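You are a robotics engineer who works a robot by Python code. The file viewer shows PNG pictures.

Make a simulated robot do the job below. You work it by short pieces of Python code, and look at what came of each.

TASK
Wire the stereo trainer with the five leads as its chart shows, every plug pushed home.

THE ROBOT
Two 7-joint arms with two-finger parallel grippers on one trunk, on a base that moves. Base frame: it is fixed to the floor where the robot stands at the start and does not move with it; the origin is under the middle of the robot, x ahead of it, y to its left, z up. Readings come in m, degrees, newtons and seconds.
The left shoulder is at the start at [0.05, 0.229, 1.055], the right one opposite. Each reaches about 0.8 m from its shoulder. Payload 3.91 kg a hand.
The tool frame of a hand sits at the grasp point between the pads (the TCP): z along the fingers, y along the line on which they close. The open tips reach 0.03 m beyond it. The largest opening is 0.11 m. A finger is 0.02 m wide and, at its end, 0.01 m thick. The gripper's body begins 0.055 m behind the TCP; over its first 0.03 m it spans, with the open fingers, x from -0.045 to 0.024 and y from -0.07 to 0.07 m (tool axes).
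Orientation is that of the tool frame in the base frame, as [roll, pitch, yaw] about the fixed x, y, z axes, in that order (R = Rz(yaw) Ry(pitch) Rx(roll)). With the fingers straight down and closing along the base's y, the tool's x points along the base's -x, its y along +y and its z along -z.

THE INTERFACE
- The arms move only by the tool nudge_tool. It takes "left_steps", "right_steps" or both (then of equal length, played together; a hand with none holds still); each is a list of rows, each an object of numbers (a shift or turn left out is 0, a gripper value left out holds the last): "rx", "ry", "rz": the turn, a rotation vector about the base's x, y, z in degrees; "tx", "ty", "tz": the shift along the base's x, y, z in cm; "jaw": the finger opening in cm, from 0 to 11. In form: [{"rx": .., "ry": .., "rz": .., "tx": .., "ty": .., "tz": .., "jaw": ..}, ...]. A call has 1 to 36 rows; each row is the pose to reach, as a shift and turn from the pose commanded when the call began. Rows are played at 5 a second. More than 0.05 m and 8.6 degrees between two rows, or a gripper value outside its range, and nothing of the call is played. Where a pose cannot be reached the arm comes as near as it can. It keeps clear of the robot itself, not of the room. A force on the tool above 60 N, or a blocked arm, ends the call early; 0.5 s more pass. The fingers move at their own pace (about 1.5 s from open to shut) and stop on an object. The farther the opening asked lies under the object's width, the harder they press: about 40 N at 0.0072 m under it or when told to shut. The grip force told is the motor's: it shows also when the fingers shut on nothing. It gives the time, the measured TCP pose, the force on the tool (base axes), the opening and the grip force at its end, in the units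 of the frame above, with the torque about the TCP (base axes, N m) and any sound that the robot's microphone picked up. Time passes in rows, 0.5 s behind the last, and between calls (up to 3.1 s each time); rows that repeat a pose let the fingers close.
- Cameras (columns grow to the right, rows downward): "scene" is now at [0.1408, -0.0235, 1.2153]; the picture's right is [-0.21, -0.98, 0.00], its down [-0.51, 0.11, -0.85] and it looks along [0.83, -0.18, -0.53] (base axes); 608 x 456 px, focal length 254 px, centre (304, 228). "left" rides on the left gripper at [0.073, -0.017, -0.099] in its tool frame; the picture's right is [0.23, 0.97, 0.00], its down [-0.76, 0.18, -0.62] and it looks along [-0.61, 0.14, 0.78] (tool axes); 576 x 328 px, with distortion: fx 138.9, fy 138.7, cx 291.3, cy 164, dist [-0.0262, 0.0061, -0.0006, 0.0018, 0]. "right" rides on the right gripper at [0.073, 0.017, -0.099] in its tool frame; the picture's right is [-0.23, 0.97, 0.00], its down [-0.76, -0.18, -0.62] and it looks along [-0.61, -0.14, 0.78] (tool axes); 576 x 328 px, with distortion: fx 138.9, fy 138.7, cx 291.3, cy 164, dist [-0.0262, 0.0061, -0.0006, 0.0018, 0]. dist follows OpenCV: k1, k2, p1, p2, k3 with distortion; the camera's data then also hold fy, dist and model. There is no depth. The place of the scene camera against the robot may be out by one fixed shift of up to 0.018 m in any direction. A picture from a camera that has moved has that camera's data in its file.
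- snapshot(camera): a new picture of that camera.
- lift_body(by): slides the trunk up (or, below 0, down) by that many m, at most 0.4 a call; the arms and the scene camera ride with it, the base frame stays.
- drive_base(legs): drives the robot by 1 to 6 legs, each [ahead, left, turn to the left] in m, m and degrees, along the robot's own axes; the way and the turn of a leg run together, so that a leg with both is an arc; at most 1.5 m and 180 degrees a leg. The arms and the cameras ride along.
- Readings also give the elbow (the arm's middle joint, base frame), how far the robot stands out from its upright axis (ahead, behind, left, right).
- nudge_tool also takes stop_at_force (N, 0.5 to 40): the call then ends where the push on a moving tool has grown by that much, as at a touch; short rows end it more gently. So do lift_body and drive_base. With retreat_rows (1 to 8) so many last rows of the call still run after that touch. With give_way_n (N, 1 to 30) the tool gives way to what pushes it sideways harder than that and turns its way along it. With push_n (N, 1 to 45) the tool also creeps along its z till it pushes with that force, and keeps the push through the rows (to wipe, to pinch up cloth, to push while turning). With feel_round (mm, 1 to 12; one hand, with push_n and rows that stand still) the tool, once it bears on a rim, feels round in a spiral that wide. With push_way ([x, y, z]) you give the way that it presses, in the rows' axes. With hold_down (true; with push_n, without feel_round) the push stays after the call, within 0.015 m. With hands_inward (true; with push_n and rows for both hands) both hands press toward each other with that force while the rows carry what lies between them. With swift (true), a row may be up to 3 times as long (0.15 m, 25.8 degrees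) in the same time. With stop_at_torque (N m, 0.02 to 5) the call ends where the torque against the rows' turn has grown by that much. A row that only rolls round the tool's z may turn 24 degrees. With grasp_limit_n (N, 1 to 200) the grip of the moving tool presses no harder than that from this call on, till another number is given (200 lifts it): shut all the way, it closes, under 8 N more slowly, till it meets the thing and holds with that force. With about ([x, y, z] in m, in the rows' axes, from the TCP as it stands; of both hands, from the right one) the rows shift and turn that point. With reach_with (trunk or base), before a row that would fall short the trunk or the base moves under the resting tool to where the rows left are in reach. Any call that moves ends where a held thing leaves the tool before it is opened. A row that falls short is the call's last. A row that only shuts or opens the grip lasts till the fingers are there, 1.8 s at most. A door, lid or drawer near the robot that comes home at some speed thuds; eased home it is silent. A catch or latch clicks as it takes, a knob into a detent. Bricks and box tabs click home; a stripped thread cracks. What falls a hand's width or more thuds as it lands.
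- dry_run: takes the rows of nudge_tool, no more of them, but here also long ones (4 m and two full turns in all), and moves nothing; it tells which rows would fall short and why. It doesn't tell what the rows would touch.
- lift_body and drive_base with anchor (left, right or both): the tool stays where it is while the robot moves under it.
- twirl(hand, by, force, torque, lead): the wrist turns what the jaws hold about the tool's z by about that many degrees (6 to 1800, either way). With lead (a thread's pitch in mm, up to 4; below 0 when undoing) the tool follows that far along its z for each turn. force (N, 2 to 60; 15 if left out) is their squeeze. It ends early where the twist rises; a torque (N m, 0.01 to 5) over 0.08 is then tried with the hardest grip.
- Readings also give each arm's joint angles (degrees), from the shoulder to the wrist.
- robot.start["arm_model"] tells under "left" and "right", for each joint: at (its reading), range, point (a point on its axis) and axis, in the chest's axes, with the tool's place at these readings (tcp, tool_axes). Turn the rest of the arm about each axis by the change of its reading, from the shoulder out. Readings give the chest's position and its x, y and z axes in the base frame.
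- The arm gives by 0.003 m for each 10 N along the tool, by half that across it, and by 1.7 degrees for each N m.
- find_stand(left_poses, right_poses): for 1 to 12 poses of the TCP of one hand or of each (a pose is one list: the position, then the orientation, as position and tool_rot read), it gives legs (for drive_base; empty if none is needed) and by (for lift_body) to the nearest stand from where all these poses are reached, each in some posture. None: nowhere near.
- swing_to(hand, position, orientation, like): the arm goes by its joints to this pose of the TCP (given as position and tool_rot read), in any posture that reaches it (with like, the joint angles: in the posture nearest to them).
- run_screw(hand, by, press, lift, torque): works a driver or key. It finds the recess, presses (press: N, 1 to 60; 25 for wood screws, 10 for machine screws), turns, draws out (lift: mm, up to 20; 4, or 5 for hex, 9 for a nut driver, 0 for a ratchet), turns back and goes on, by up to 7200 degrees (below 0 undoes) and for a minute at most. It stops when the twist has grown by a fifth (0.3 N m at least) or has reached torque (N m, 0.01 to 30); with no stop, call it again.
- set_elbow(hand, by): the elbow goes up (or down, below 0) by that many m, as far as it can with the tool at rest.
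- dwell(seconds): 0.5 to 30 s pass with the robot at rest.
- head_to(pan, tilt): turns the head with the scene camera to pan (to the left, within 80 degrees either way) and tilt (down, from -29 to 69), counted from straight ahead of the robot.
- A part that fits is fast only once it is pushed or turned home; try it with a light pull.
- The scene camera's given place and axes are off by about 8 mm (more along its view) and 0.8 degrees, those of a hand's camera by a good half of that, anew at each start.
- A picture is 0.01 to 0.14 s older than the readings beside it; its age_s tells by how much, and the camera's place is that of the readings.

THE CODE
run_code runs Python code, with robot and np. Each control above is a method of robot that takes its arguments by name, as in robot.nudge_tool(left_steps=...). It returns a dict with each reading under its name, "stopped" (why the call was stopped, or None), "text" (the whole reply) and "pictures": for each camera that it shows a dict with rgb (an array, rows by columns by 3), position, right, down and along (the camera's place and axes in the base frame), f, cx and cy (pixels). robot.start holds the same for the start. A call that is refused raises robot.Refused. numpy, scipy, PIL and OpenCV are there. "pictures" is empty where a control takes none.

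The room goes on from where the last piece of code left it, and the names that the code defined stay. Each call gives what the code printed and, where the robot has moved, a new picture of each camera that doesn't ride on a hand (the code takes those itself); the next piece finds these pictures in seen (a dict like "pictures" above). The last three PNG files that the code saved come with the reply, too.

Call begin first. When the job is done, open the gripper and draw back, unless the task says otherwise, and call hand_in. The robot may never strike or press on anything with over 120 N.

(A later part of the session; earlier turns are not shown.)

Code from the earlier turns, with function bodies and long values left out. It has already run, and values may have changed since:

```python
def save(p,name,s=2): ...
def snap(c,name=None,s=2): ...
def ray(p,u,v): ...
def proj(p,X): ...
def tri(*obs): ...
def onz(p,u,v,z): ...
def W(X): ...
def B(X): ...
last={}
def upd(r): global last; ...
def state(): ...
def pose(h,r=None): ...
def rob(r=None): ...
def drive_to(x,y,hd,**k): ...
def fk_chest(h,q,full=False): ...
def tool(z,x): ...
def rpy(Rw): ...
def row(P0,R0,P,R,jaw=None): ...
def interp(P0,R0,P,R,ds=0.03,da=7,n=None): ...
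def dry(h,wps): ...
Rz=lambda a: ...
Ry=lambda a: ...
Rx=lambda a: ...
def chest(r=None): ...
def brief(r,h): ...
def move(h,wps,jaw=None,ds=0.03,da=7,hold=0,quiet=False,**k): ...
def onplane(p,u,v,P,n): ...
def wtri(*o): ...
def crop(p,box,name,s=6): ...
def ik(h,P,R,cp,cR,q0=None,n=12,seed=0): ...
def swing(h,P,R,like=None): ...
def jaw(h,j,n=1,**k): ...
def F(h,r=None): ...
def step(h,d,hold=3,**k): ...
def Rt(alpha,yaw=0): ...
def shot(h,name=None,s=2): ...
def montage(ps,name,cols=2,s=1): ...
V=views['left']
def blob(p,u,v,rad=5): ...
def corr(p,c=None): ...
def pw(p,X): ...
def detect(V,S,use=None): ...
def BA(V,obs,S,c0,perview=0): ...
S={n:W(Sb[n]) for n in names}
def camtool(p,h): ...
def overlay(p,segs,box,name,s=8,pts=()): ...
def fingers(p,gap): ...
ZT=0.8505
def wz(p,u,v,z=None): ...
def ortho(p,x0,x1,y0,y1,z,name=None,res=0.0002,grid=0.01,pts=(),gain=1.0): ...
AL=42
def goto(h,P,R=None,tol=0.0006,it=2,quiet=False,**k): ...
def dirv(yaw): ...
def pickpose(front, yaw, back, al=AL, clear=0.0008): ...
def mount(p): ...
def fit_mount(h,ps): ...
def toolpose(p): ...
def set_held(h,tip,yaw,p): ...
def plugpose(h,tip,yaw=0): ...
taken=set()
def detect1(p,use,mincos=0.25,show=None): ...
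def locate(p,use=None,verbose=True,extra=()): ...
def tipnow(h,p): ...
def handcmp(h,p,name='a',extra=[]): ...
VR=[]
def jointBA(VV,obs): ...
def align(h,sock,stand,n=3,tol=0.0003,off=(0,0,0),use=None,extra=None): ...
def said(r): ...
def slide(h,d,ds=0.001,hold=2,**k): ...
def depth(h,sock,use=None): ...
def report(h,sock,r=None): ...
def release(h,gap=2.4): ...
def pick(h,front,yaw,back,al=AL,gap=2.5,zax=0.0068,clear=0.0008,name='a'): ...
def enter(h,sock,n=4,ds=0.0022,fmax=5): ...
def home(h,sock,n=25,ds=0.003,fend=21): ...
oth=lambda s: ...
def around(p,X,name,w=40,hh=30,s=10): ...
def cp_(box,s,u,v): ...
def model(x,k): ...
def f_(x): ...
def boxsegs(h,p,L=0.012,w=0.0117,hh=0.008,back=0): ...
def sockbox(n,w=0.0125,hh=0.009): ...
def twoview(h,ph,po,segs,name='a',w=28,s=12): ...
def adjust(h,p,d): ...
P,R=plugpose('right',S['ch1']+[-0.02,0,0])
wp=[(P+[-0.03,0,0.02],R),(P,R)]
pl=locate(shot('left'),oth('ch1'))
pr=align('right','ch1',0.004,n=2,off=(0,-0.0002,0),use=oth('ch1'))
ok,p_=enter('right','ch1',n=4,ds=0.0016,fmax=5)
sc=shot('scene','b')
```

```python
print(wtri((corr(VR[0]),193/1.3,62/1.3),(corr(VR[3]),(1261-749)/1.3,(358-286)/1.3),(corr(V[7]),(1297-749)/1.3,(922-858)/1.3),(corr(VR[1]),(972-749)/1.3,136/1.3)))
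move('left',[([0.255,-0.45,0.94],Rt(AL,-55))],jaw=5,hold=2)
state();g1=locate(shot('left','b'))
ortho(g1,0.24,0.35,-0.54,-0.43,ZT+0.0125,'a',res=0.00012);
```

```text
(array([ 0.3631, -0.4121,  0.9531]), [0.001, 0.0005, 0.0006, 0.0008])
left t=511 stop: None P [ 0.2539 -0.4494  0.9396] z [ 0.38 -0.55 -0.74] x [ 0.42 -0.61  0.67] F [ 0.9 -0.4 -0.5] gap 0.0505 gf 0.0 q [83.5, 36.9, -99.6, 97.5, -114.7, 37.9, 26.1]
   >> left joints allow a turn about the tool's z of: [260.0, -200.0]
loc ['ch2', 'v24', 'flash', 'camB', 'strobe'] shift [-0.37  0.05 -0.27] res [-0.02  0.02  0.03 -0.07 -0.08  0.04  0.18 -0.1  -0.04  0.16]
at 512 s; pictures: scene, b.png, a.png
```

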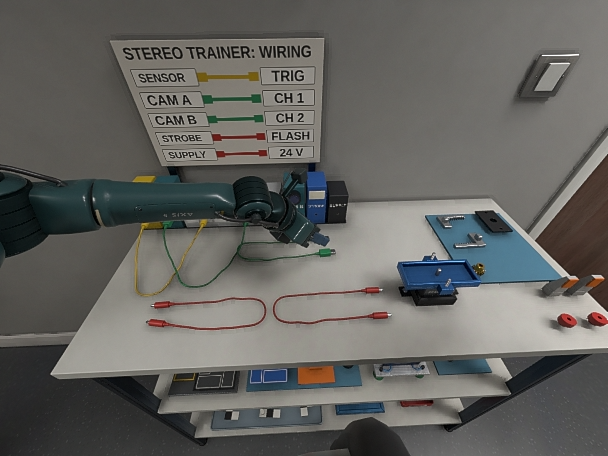

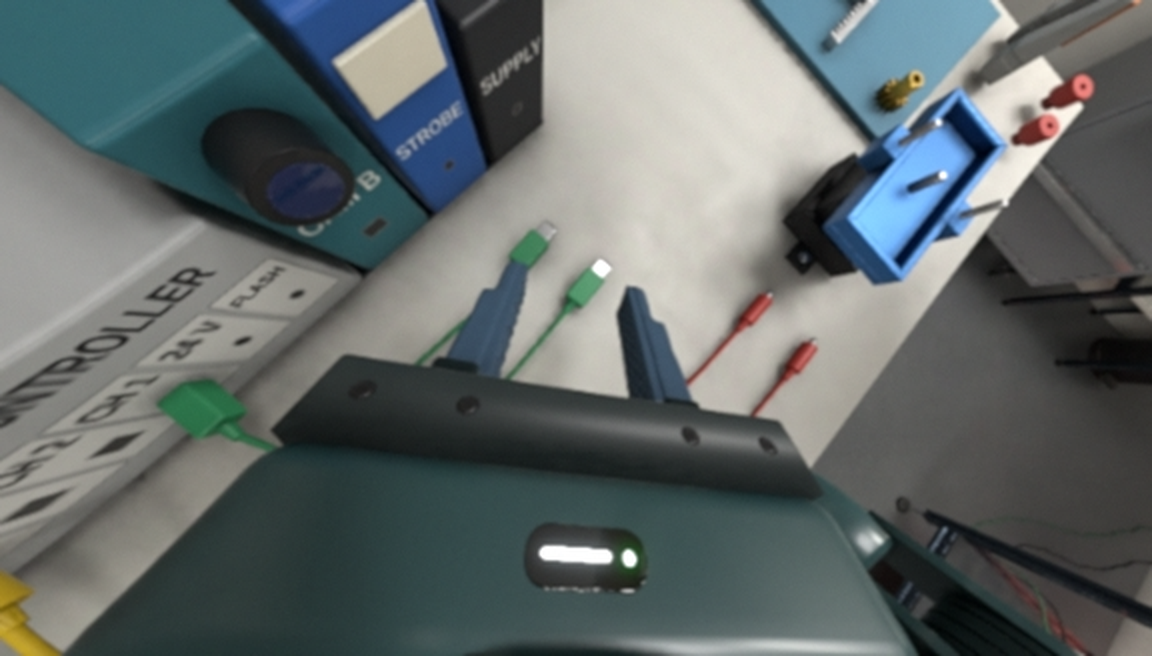

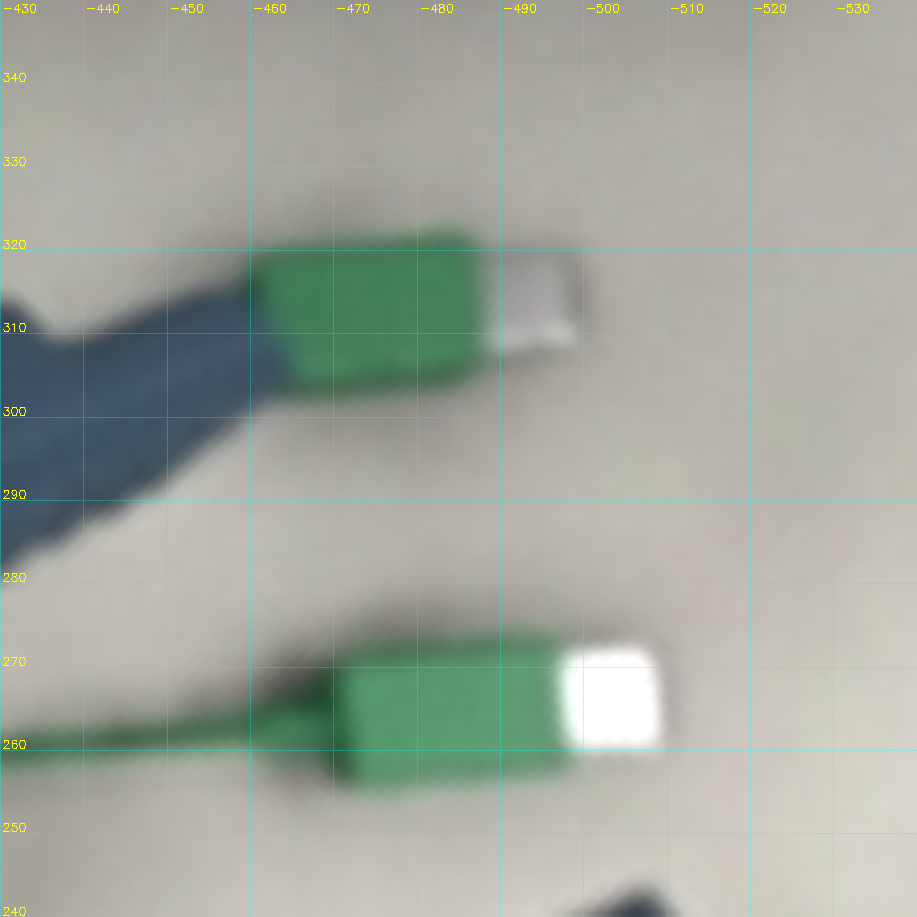

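```python
C=np.array([0.3145,-0.4878,0])-0.0175*dirv(-85.5)
Pp,Rp=pickpose((C+0.0175*dirv(-56))[:2],-56,0.0175)
move('left',[(Pp+[-0.012,0,0.035],Rp),(Pp+[0,0,0.018],Rp)],jaw=4.0,hold=2,stop_at_force=4)
move('left',[(Pp+[0,0,0.004],Rp)],ds=0.003,hold=2,stop_at_force=4)
state();g=locate(shot('left','b'));P1,R1=toolpose(g)
r=slide('left',Pp-P1,stop_at_force=4);print(said(r),F('left'))
ortho(g,0.27,0.35,-0.52,-0.43,ZT+0.0125,'a',res=0.00012);
```

```text
left t=515 stop: None P [ 0.3084 -0.461   0.8987] z [ 0.38 -0.55 -0.74] x [ 0.42 -0.61  0.67] F [-0.1  0.4 -0. ] gap 0.0405 gf 0.1 q [79.6, 29.3, -100.3, 79.4, -104.0, 31.5, 11.2]
   >> left joints allow a turn about the tool's z of: [180.0, -170.0]
left t=517 stop: None P [ 0.3052 -0.459   0.8845] z [ 0.37 -0.56 -0.74] x [ 0.41 -0.62  0.67] F [ 0.3  0.3 -0.3] gap 0.0405 gf 0.0 q [77.9, 29.2, -100.6, 78.5, -103.6, 30.0, 8.9]
   >> left joints allow a turn about the tool's z of: [180.0, -170.0]
loc ['v24', 'flash', 'camB', 'strobe'] shift [-0.67 -0.82 -0.26] res [ 0.01 -0.05 -0.16  0.06  0.36 -0.05 -0.01  0.05]
[] [ 0.5274 -0.066  -0.17  ]
at 519 s; pictures: scene, b.png, a.png
```

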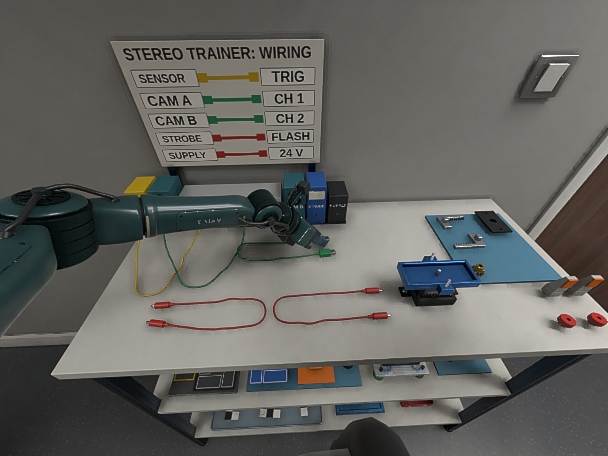

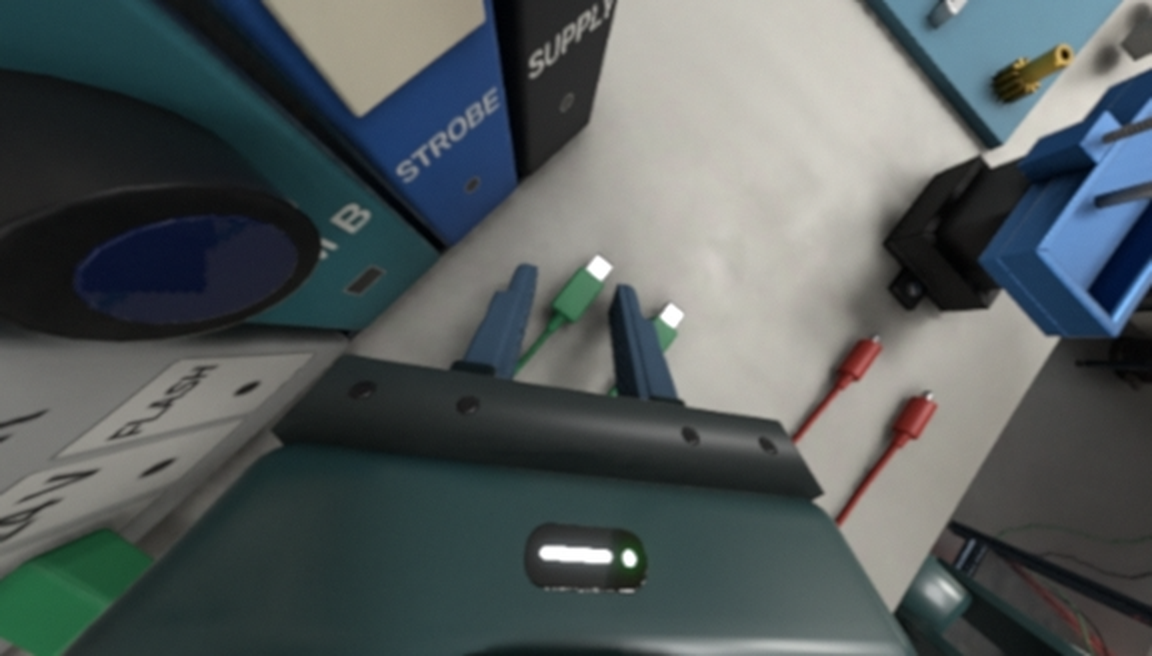

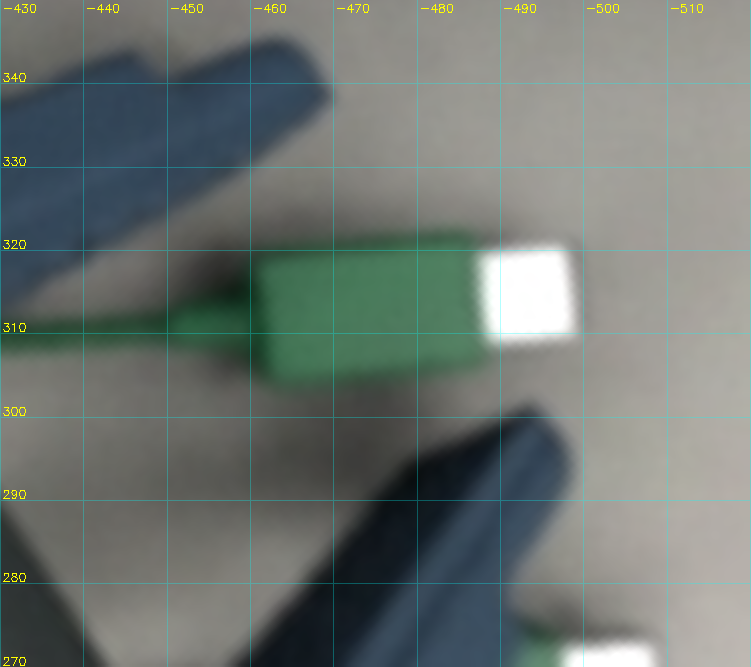

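```python
r=upd(robot.nudge_tool(left_steps=[dict(jaw=float(j)) for j in [3.4,3.0,2.6,2.2,1.8,1.8]]));brief(r,'left')
g=shot('left');ortho(g,0.28,0.35,-0.515,-0.435,ZT+0.0125,'b',res=0.00012)
jaw('left',0,3);state()
g3=locate(shot('left'));ortho(g3,0.28,0.35,-0.515,-0.435,ZT+0.0102,'a',res=0.0001);
```

```text
left t=520 stop: None P [ 0.3072 -0.4602  0.8809] z [ 0.37 -0.56 -0.74] x [ 0.41 -0.62  0.67] F [-0.  -0.1  0. ] gap 0.0176 gf 0.1 q [77.5, 28.8, -100.5, 77.6, -103.1, 29.7, 8.1]
   >> left joints allow a turn about the tool's z of: [180.0, -210.0]
left t=521 stop: None P [ 0.3072 -0.4602  0.8811] z [ 0.37 -0.56 -0.74] x [ 0.41 -0.62  0.67] F [-0.1  0.2  0.2] gap 0.0159 gf 35.3 q [77.5, 28.8, -100.5, 77.6, -103.1, 29.7, 8.1]
   >> left joints allow a turn about the tool's z of: [180.0, -210.0]
loc ['flash', 'camB', 'strobe'] shift [-1.14 -1.07 -0.49] res [-0.04  0.    0.25  0.01 -0.06 -0.01]
at 522 s; pictures: scene, b.png, a.png
```

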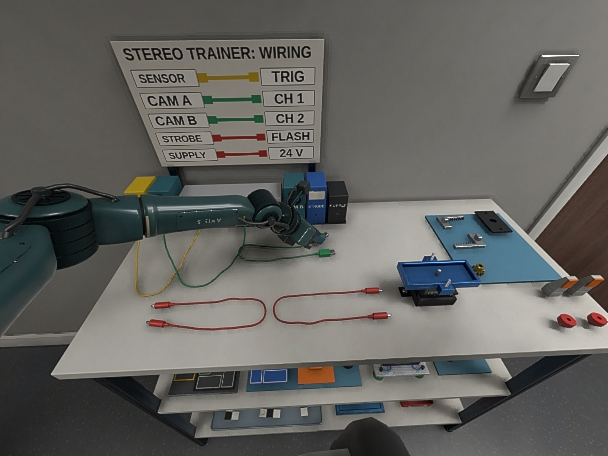

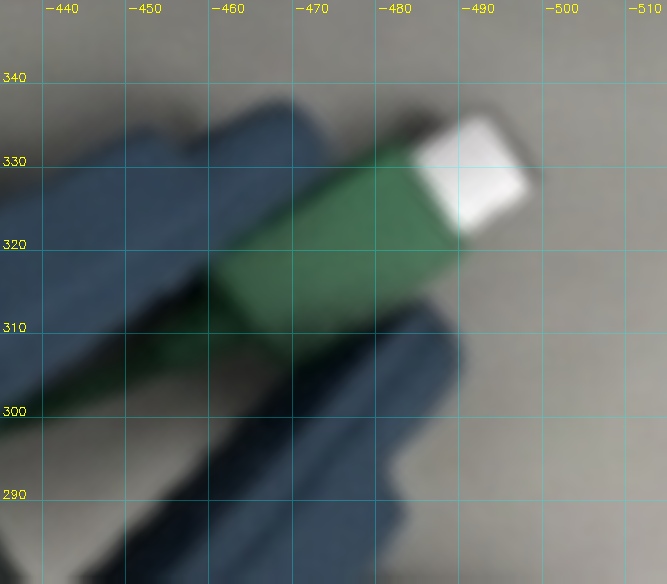

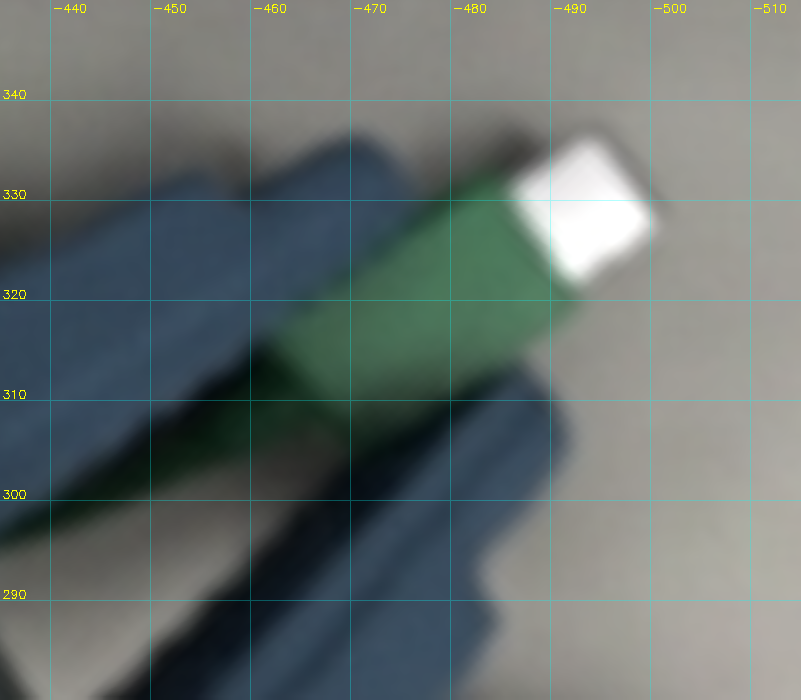

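```python
jaw('left',2.1,3)
r=slide('left',0.0058*dirv(-56)+[0,0,-0.0004],stop_at_force=4);print(said(r))
jaw('left',0,4);state()
g3=locate(shot('left'));ortho(g3,0.28,0.35,-0.515,-0.435,ZT+0.0102,'a',res=0.0001);
```

```text
left t=523 stop: None P [ 0.3072 -0.4602  0.8812] z [ 0.37 -0.56 -0.74] x [ 0.41 -0.62  0.67] F [ 0.1 -0.2  0. ] gap 0.0208 gf 0.1 q [77.5, 28.8, -100.5, 77.6, -103.1, 29.7, 8.1]
   >> left joints allow a turn about the tool's z of: [180.0, -210.0]
[]
left t=526 stop: None P [ 0.3104 -0.464   0.8818] z [ 0.37 -0.56 -0.74] x [ 0.41 -0.62  0.67] F [ 0.1  0.  -0.2] gap 0.0157 gf 40.0 q [77.4, 27.8, -100.3, 76.2, -102.3, 29.9, 7.3]
   >> left joints allow a turn about the tool's z of: [180.0, -210.0]
loc ['strobe'] shift [-1.78 -0.68 -0.23] res [0.04 0.  ]
at 526 s; pictures: scene, a.png
```

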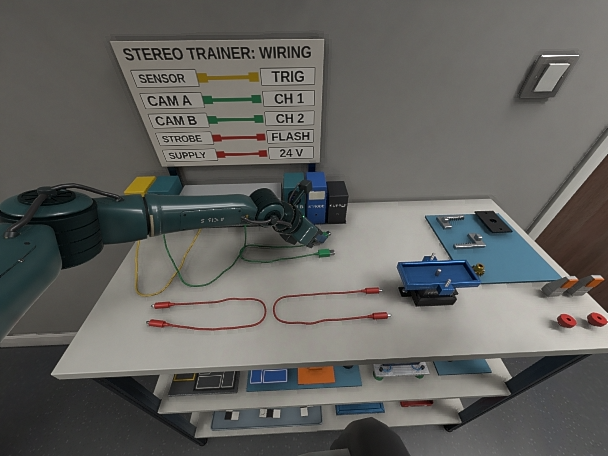

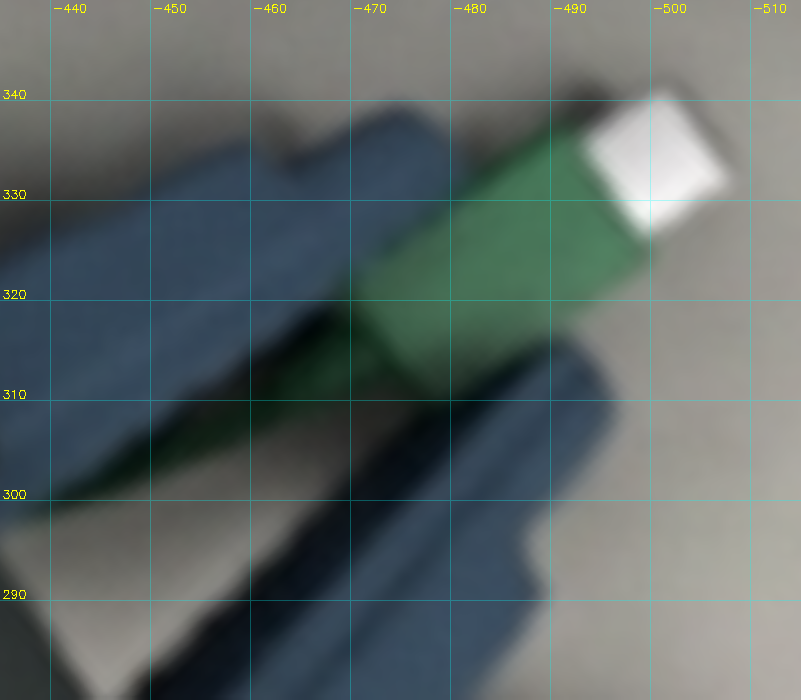

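```python
P,R=pose('left')
move('left',[(P+[-0.015,0,0.012],R),([0.25,-0.455,0.915],Rt(AL,-80)),([0.213,-0.45,0.90],Rt(AL,-100)),([0.21,-0.462,0.885],Rt(AL,-100))],ds=0.012,hold=2,stop_at_force=5)
P,R=pose('left');r=slide('left',[0,0,0.8815-P[2]],stop_at_force=3);print(said(r))
jaw('left',3.0,3)
move('left',[(pose('left')[0]+[0,0,0.022],None)],hold=2)
state();g1=shot('left')
ortho(g1,0.165,0.285,-0.54,-0.43,ZT+0.0125,'a',res=0.00012);
```

```text
left t=532 stop: None P [ 0.2099 -0.4635  0.8837] z [-0.11 -0.66 -0.74] x [-0.13 -0.73  0.67] F [-0.2  0.  -0.4] gap 0.0157 gf 40.3 q [71.0, 32.5, -90.0, 81.4, -69.9, 48.3, -56.3]
   >> left joints allow a turn about the tool's z of: [110.0, -270.0]
[]
left t=534 stop: None P [ 0.2091 -0.4637  0.882 ] z [-0.11 -0.66 -0.74] x [-0.13 -0.73  0.67] F [-0.1 -0.1 -0.1] gap 0.0301 gf 0.0 q [70.7, 32.3, -89.8, 80.7, -69.6, 48.7, -57.3]
   >> left joints allow a turn about the tool's z of: [110.0, -270.0]
left t=535 stop: None P [ 0.2099 -0.4635  0.9047] z [-0.11 -0.66 -0.74] x [-0.13 -0.73  0.67] F [-0.1 -0.3  0.6] gap 0.0301 gf 0.0 q [73.0, 33.3, -89.4, 83.0, -69.6, 50.1, -54.8]
   >> left joints allow a turn about the tool's z of: [120.0, -270.0]
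at 536 s; pictures: scene, a.png
```

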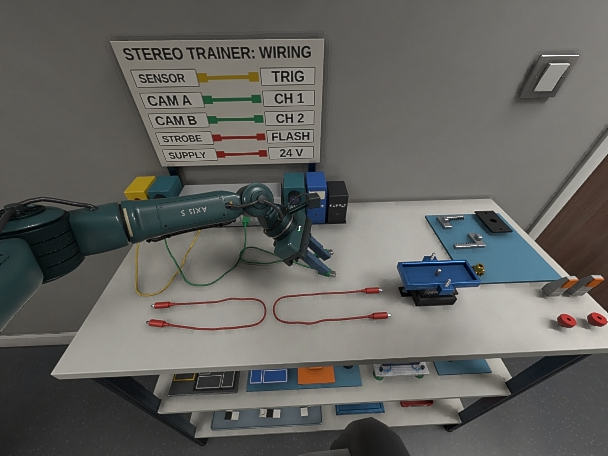

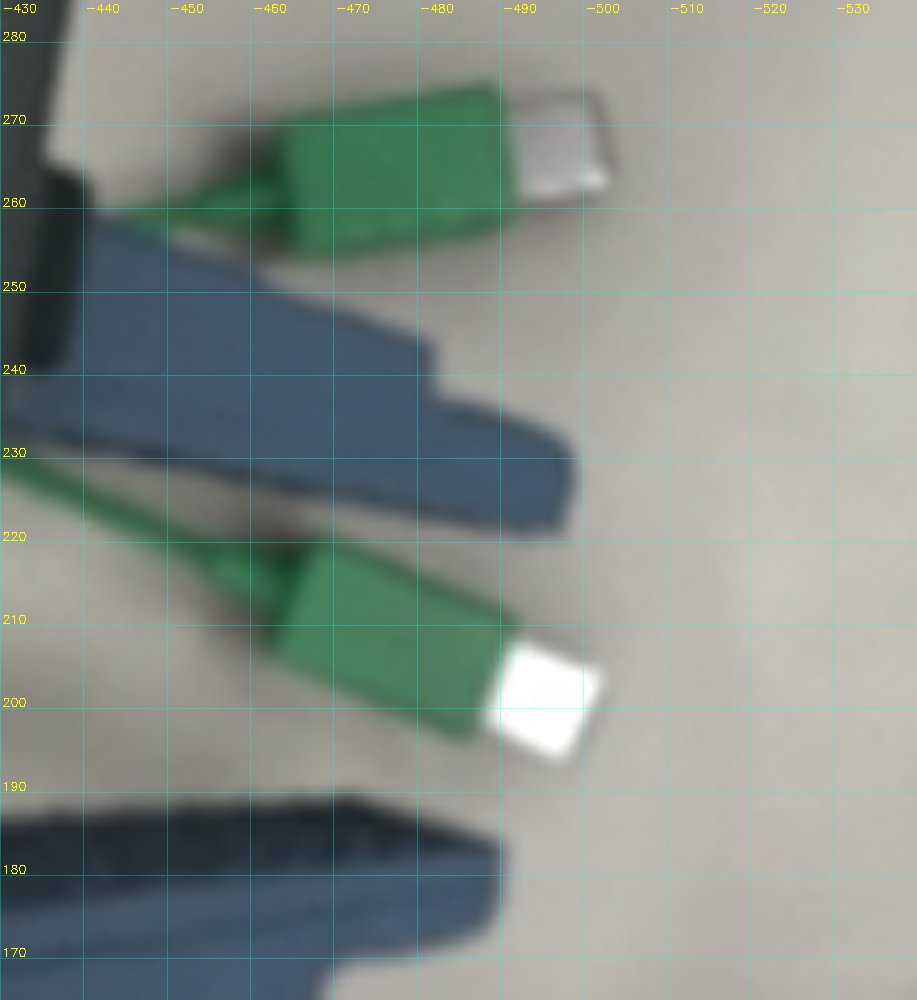

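```python
Pp,Rp=pickpose([0.2033,-0.4897],-114,0.0185)
dry('left',[(Pp+[0,0,0.02],Rp),(Pp,Rp)])
g3=pick('left',[0.2033,-0.4897],-114,0.0185,gap=2.7,zax=0.0102)
```

```text
every row is in reach
[] [ 0.1 -0.2 -0.2]
left t=541 stop: None P [ 0.2158 -0.4604  0.8802] z [-0.27 -0.61 -0.74] x [-0.3  -0.68  0.67] F [-0.1 -0.2  0.4] gap 0.0157 gf 40.4 q [69.9, 26.9, -86.2, 68.9, -63.4, 62.5, -75.6]
   >> left joints allow a turn about the tool's z of: [100.0, -280.0]
pose err [0.3 1.1 0. ] [-0.2  0.8 -0.1]
at 541 s; pictures: scene, a.png
```

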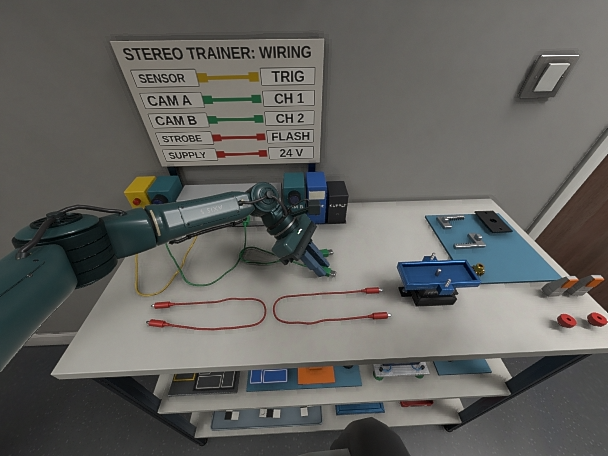

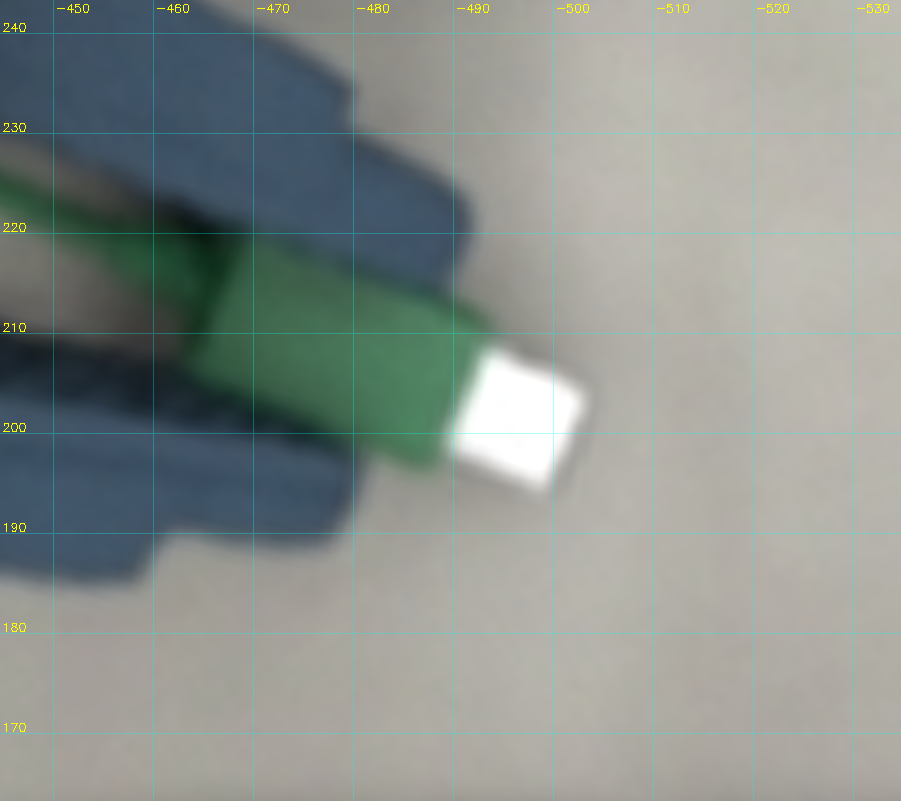

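```python
set_held('left',[0.199,-0.5012,ZT+0.006],-114,g3)
P0,R0=pose('left')
P,R=plugpose('left',S['camB']+[-0.022,0,0])
wp=[(P0+[0,0,0.04],R0),([0.24,-0.43,0.945],Rt(AL,-55)),(P+[-0.03,0,0.025],R),(P,R)]
dry('left',wp+[(P+[0.035,0,0],R)])
move('left',wp,ds=0.015,hold=2)
pl=align('left','camB',0.016,n=2)
save(pl,'b');handcmp('left',pl,'c',extra=[S['camB']])
twoview('left',pl,g3,boxsegs('left',pl)+sockbox('camB'),w=22,s=15) if False else None
t,a=tipnow('left',pl);u,v=pw(pl,t).astype(int);overlay(pl,boxsegs('left',pl)+sockbox('camB'),(u-25,v-25,u+25,v+25),'a',14);
```

```text
tip in tool [17.1046 -0.6966 47.4961] alpha 42.08428767395867 side 0.2757152985026146
every row is in reach
left t=546 stop: None P [ 0.3091 -0.4142  0.9149] z [ 0.67 -0.01 -0.74] x [ 0.74 -0.01  0.67] F [ 0.5 -0.5 -0.1] gap 0.0159 gf 39.5 q [76.7, 24.9, -94.2, 88.3, -144.6, 72.0, 85.0]
   >> left joints allow a turn about the tool's z of: [290.0, -100.0]
loc ['net', 'ch2', 'v24', 'flash', 'camB', 'strobe'] shift [-0.09  0.37 -1.54] res [ 0.08 -0.01 -0.1  -0.01  0.03 -0.   -0.09  0.    0.13  0.18 -0.09 -0.1 ]
tip err mm [-6.14 -1.92  1.03] rot err [-0.09 -0.02  0.37]
tip err mm [-0.67  0.23 -0.47] rot err [-0.09  0.06  0.4 ]
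tip err mm [ 0.22  0.21 -0.15]
at 549 s; pictures: scene, b.png, c.png, a.png
```

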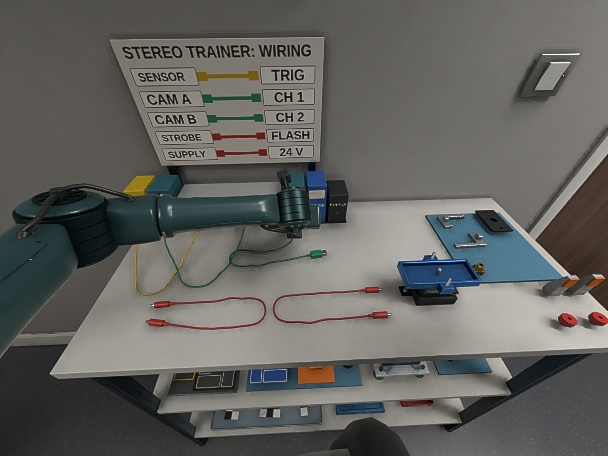

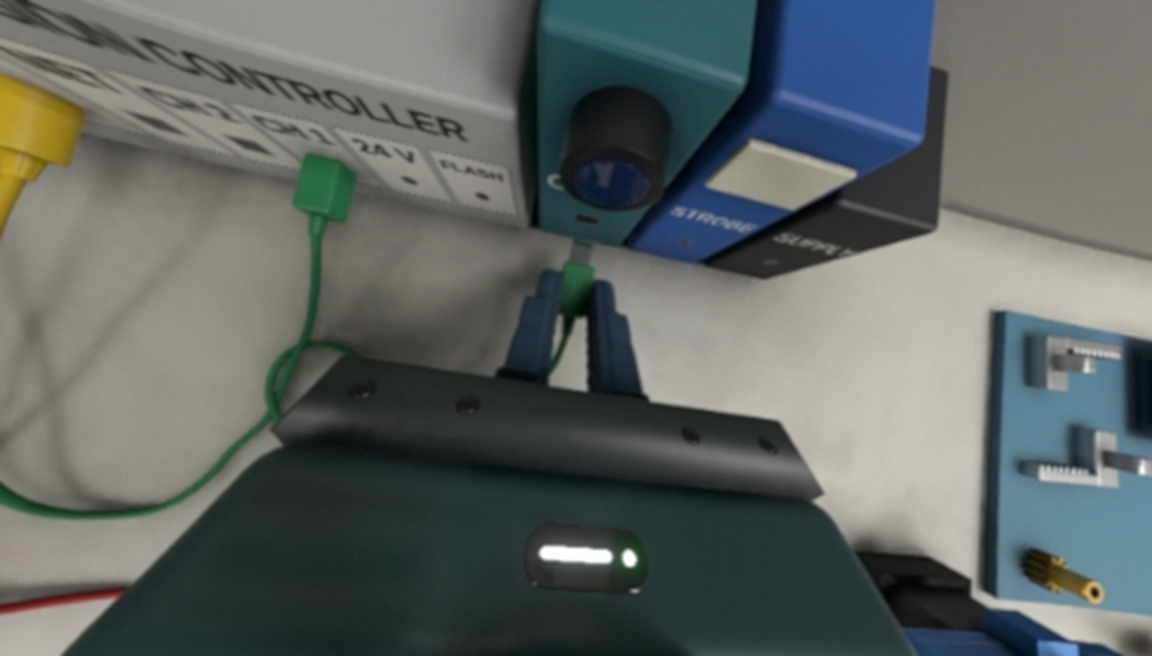

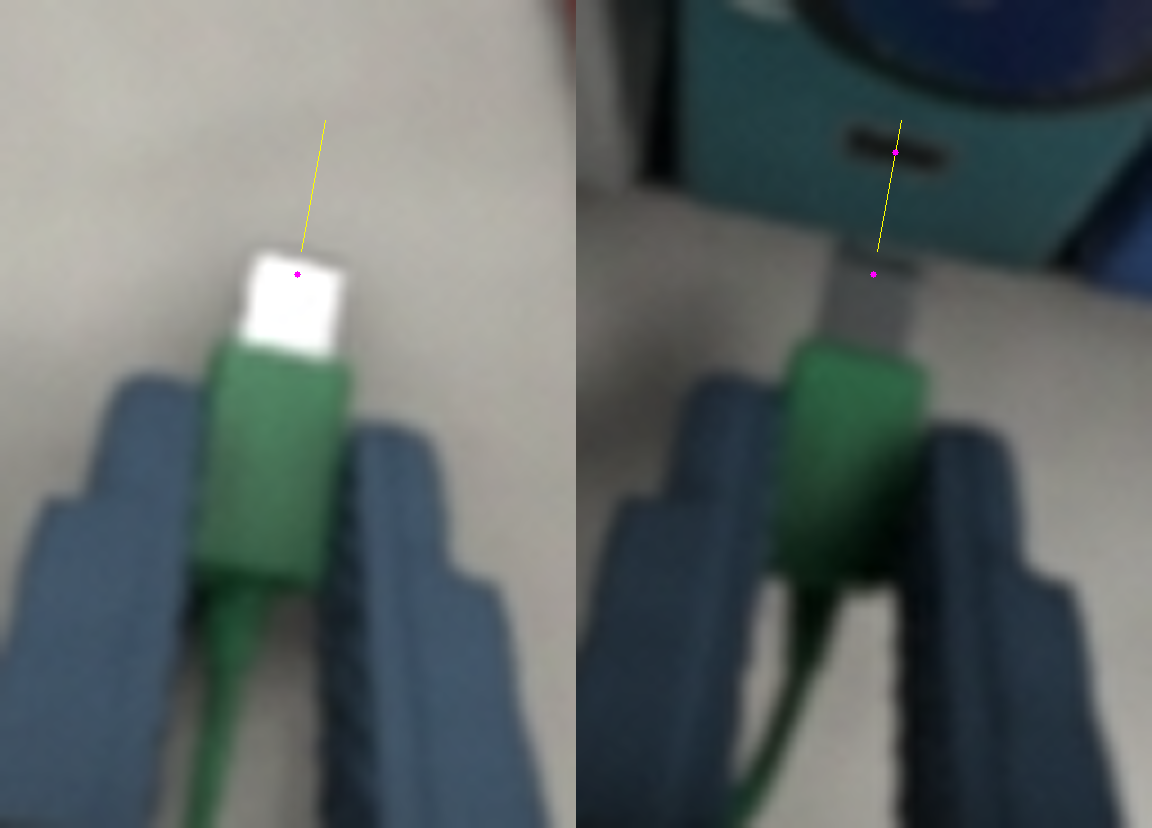

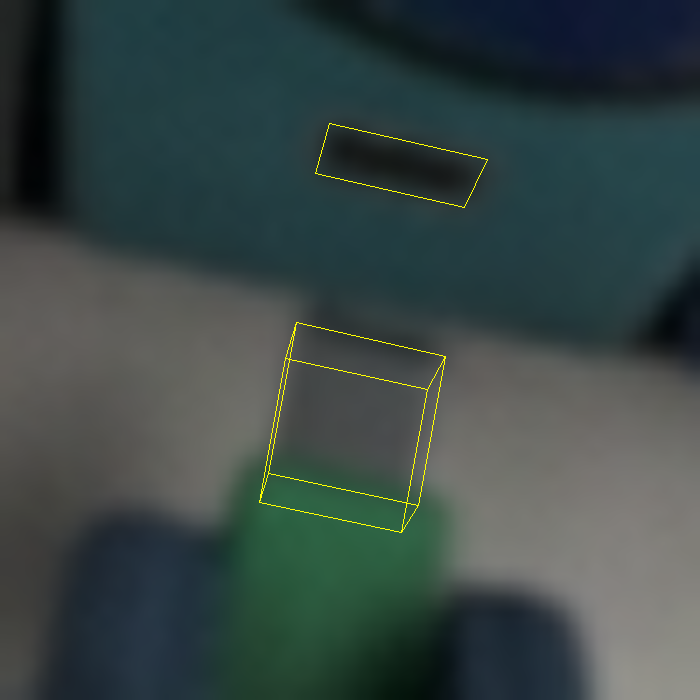

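```python
pl=align('left','camB',0.005,n=2,use=oth('camB'))
ok,p_=enter('left','camB',n=5,ds=0.0016,fmax=5.5)
if ok: p_=home('left','camB',n=14,ds=0.002,fend=19)
```

```text
loc ['net', 'ch2', 'v24', 'flash'] shift [-1.31  0.22 -0.83] res [ 0.1   0.06 -0.32 -0.04  0.04  0.04 -0.02 -0.03]
tip err mm [-10.43   0.52  -0.78] rot err [-0.08 -0.04  0.39]
tip err mm [-0.31 -0.07  0.29] rot err [-0.1   0.    0.41]
tip [-3.7  0.1  0.2] F [ 0.3 -0.2 -0.2] T [ 0.01 -0.01  0.01] []
tip [-2.6 -0.1  1.2] F [ 0.2  0.3 -0.5] T [0.   0.   0.01] []
tip [-0.8  0.2  0.9] F [ 0.2  0.2 -0.2] T [ 0.02  0.   -0.01] []
tip [ 0.9  0.3 -0.2] F [-0.6  0.3 -2. ] T [ 0.    0.12 -0.02] []
tip [1.2 0.4 0.2] F [-2.3 -0.1 -3. ] T [0.   0.17 0.05] []
tip [ 3.8 -0.5  1.3] F [-3.2  0.2 -1.5] T [0.   0.14 0.02] []
tip [ 5.2  0.1 -0.1] F [-4.7  1.2 -1.8] T [0.01 0.19 0.05] []
tip [5.5 0.  0.4] F [-5.3  0.8 -1.9] T [0.02 0.18 0.02] []
tip [ 7.1  0.3 -0.2] F [-11.1   1.6   0.6] T [0.05 0.21 0.07] []
tip [ 7.7  0.3 -0.5] F [-12.1   3.6   1.1] T [0.1  0.2  0.17] []
tip [12.  -1.   5.6] F [-9.4  1.2  1.1] T [0.05 0.24 0.03] ['heard: snap']
tip [11.7  0.6 -0.6] F [-12.1   1.   -0.1] T [0.03 0.26 0.08] []
tip [11.7  0.6 -0.6] F [-14.    1.4   0.4] T [0.04 0.29 0.07] []
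tip [11.4  0.2  0.9] F [-18.    3.4   0.4] T [0.05 0.36 0.12] []
tip [11.4  0.   0.7] F [-20.3   2.4   0. ] T [0.06 0.33 0.08] []
at 568 s; pictures: scene
```

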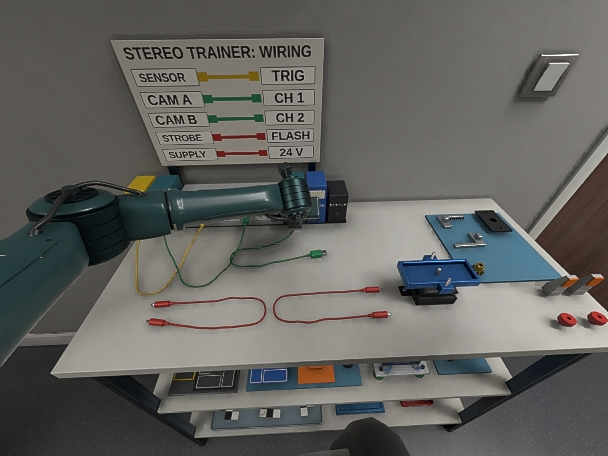

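```python
release('left',2.5);taken.add('camB')
move('left',[([0.25,-0.44,0.95],Rt(AL,-50)),([0.256,-0.45,0.912],Rt(AL,-78))],jaw=2.8,hold=2,stop_at_force=5)
state();g1=shot('left','b')
ortho(g1,0.225,0.305,-0.53,-0.43,ZT+0.0125,'a',res=0.00012);
```

```text
relaxed [-0.9 -1.1  0.3]
left t=572 stop: None P [ 0.3427 -0.4115  0.9123] z [ 0.67 -0.   -0.74] x [ 0.74 -0.    0.67] F [-0.  -0.3  0.2] gap 0.0248 gf 0.0 q [76.8, 22.9, -94.0, 80.0, -143.2, 67.1, 81.0]
   >> left joints allow a turn about the tool's z of: [280.0, -110.0]
left t=576 stop: None P [ 0.2807 -0.4123  0.9625] z [ 0.67 -0.   -0.74] x [ 0.74 -0.    0.67] F [-1.  -0.3  0.5] gap 0.0248 gf 0.0 q [80.2, 27.9, -91.8, 98.3, -142.0, 79.8, 86.3]
   >> left joints allow a turn about the tool's z of: [290.0, -110.0]
left t=580 stop: None P [ 0.2573 -0.4515  0.912 ] z [ 0.14 -0.65 -0.75] x [ 0.15 -0.73  0.66] F [-0.4  0.1 -0.8] gap 0.0278 gf 0.1 q [78.8, 35.4, -96.0, 85.2, -79.9, 37.8, -27.7]
   >> left joints allow a turn about the tool's z of: [140.0, -260.0]
at 581 s; pictures: scene, b.png, a.png
```

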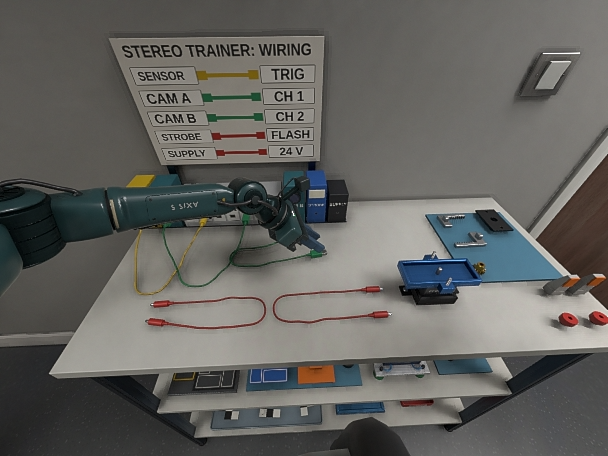

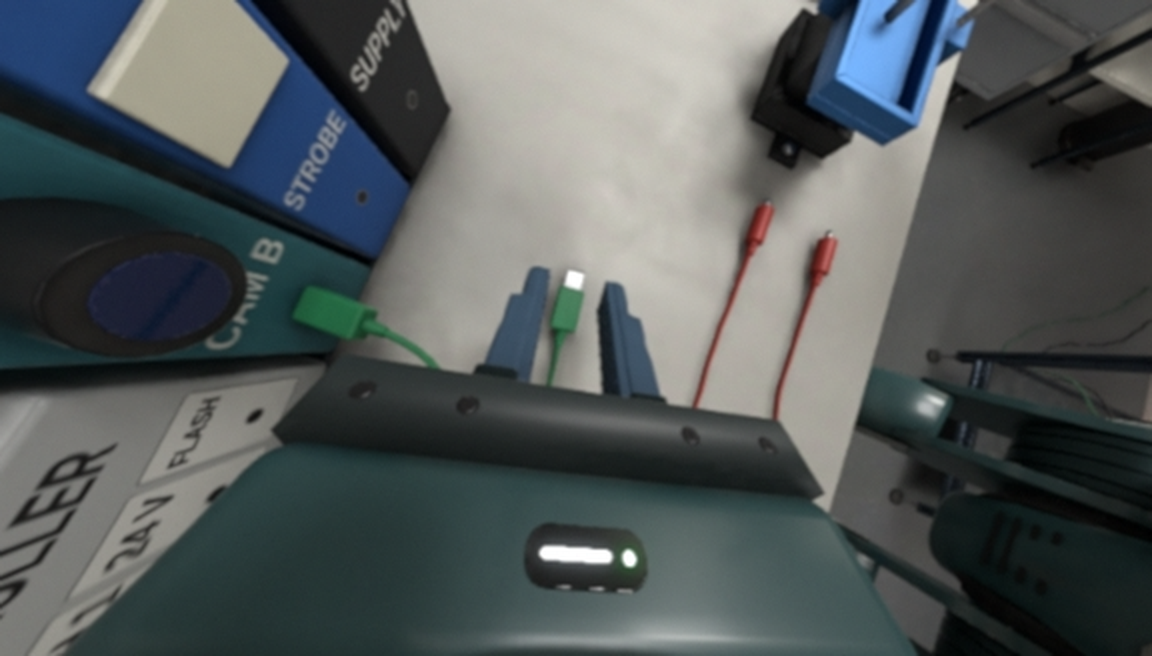

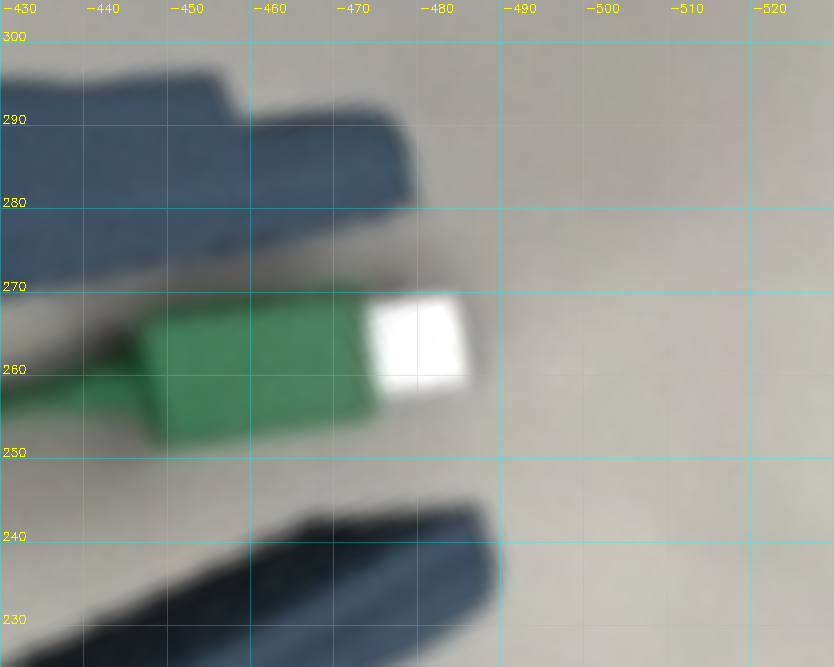

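```python
g3=pick('left',[0.2628,-0.4743],-82,0.0185,gap=2.7,zax=0.0102)
```

```text
[] [-0.6 -0.   0.1]
left t=587 stop: None P [ 0.2577 -0.4444  0.8809] z [ 0.08 -0.66 -0.74] x [ 0.1  -0.74  0.67] F [ 0.1 -0.1  0. ] gap 0.0158 gf 39.9 q [73.2, 34.0, -93.9, 79.1, -73.9, 38.9, -41.6]
   >> left joints allow a turn about the tool's z of: [130.0, -270.0]
pose err [ 0.2 -0.6 -1.1] [-0.7 -0.9  0.6]
at 587 s; pictures: scene, a.png
```

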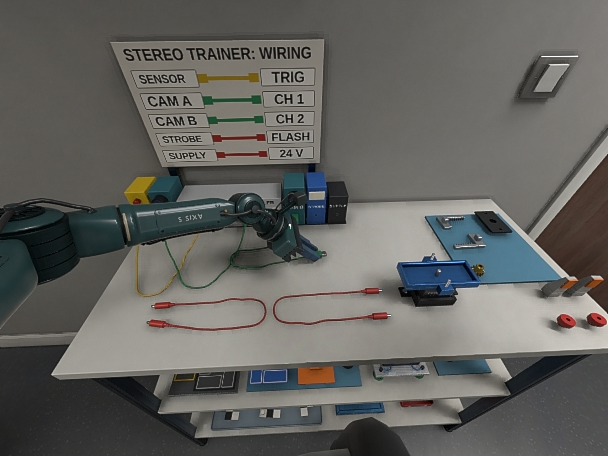

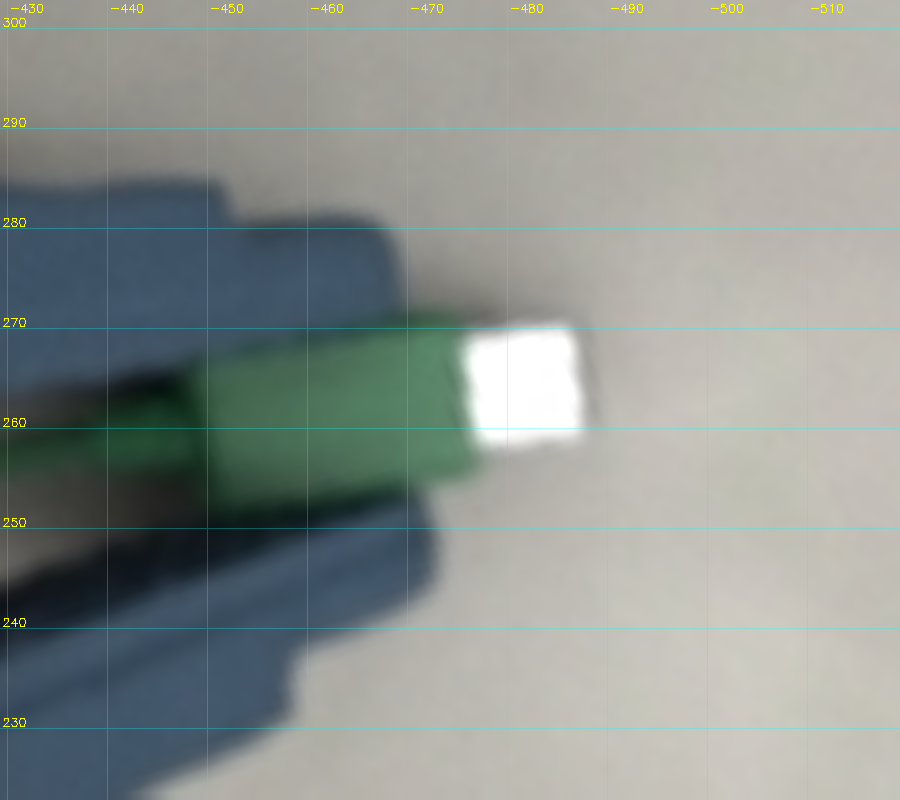

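```python
set_held('left',[0.2648,-0.487,ZT+0.006],-82.5,g3)
P0,R0=pose('left')
P,R=plugpose('left',S['ch2']+[-0.022,0,0])
wp=[(P0+[-0.01,0,0.05],R0),([0.2,-0.36,0.99],Rt(AL,-55)),([0.21,-0.25,0.99],Rt(AL,-20)),(P+[-0.03,0,0.025],R),(P,R)]
dry('left',wp+[(P+[0.035,0,0],R)])
move('left',wp,ds=0.015,hold=2)
pl=align('left','ch2',0.016,n=2)
save(pl,'b')
t,a=tipnow('left',pl);u,v=pw(pl,t).astype(int);overlay(pl,boxsegs('left',pl)+sockbox('ch2'),(u-25,v-25,u+25,v+35),'a',14);
```

```text
tip in tool [17.1103 -0.543  45.8734] alpha 41.8892197800127 side 0.08025347423107711
every row is in reach
left t=593 stop: None P [ 0.3094 -0.2441  0.9103] z [ 0.66  0.01 -0.75] x [0.75 0.01 0.66] F [ 0.2 -0.1 -0.4] gap 0.0157 gf 39.6 q [78.3, 52.1, -98.7, 101.1, -143.6, 59.2, 79.2]
   >> left joints allow a turn about the tool's z of: [280.0, -130.0]
loc ['aux', 'net', 'ch2', 'v24', 'flash'] shift [ 0.88 -0.23  0.96] res [-0.03 -0.02  0.03  0.04 -0.    0.05  0.02 -0.02  0.01 -0.1 ]
tip err mm [-6.8   1.55 -2.12] rot err [ 0.07 -0.24 -0.57]
tip err mm [ 0.48  0.07 -0.09] rot err [0.04 0.21 0.23]
at 595 s; pictures: scene, b.png, a.png
```

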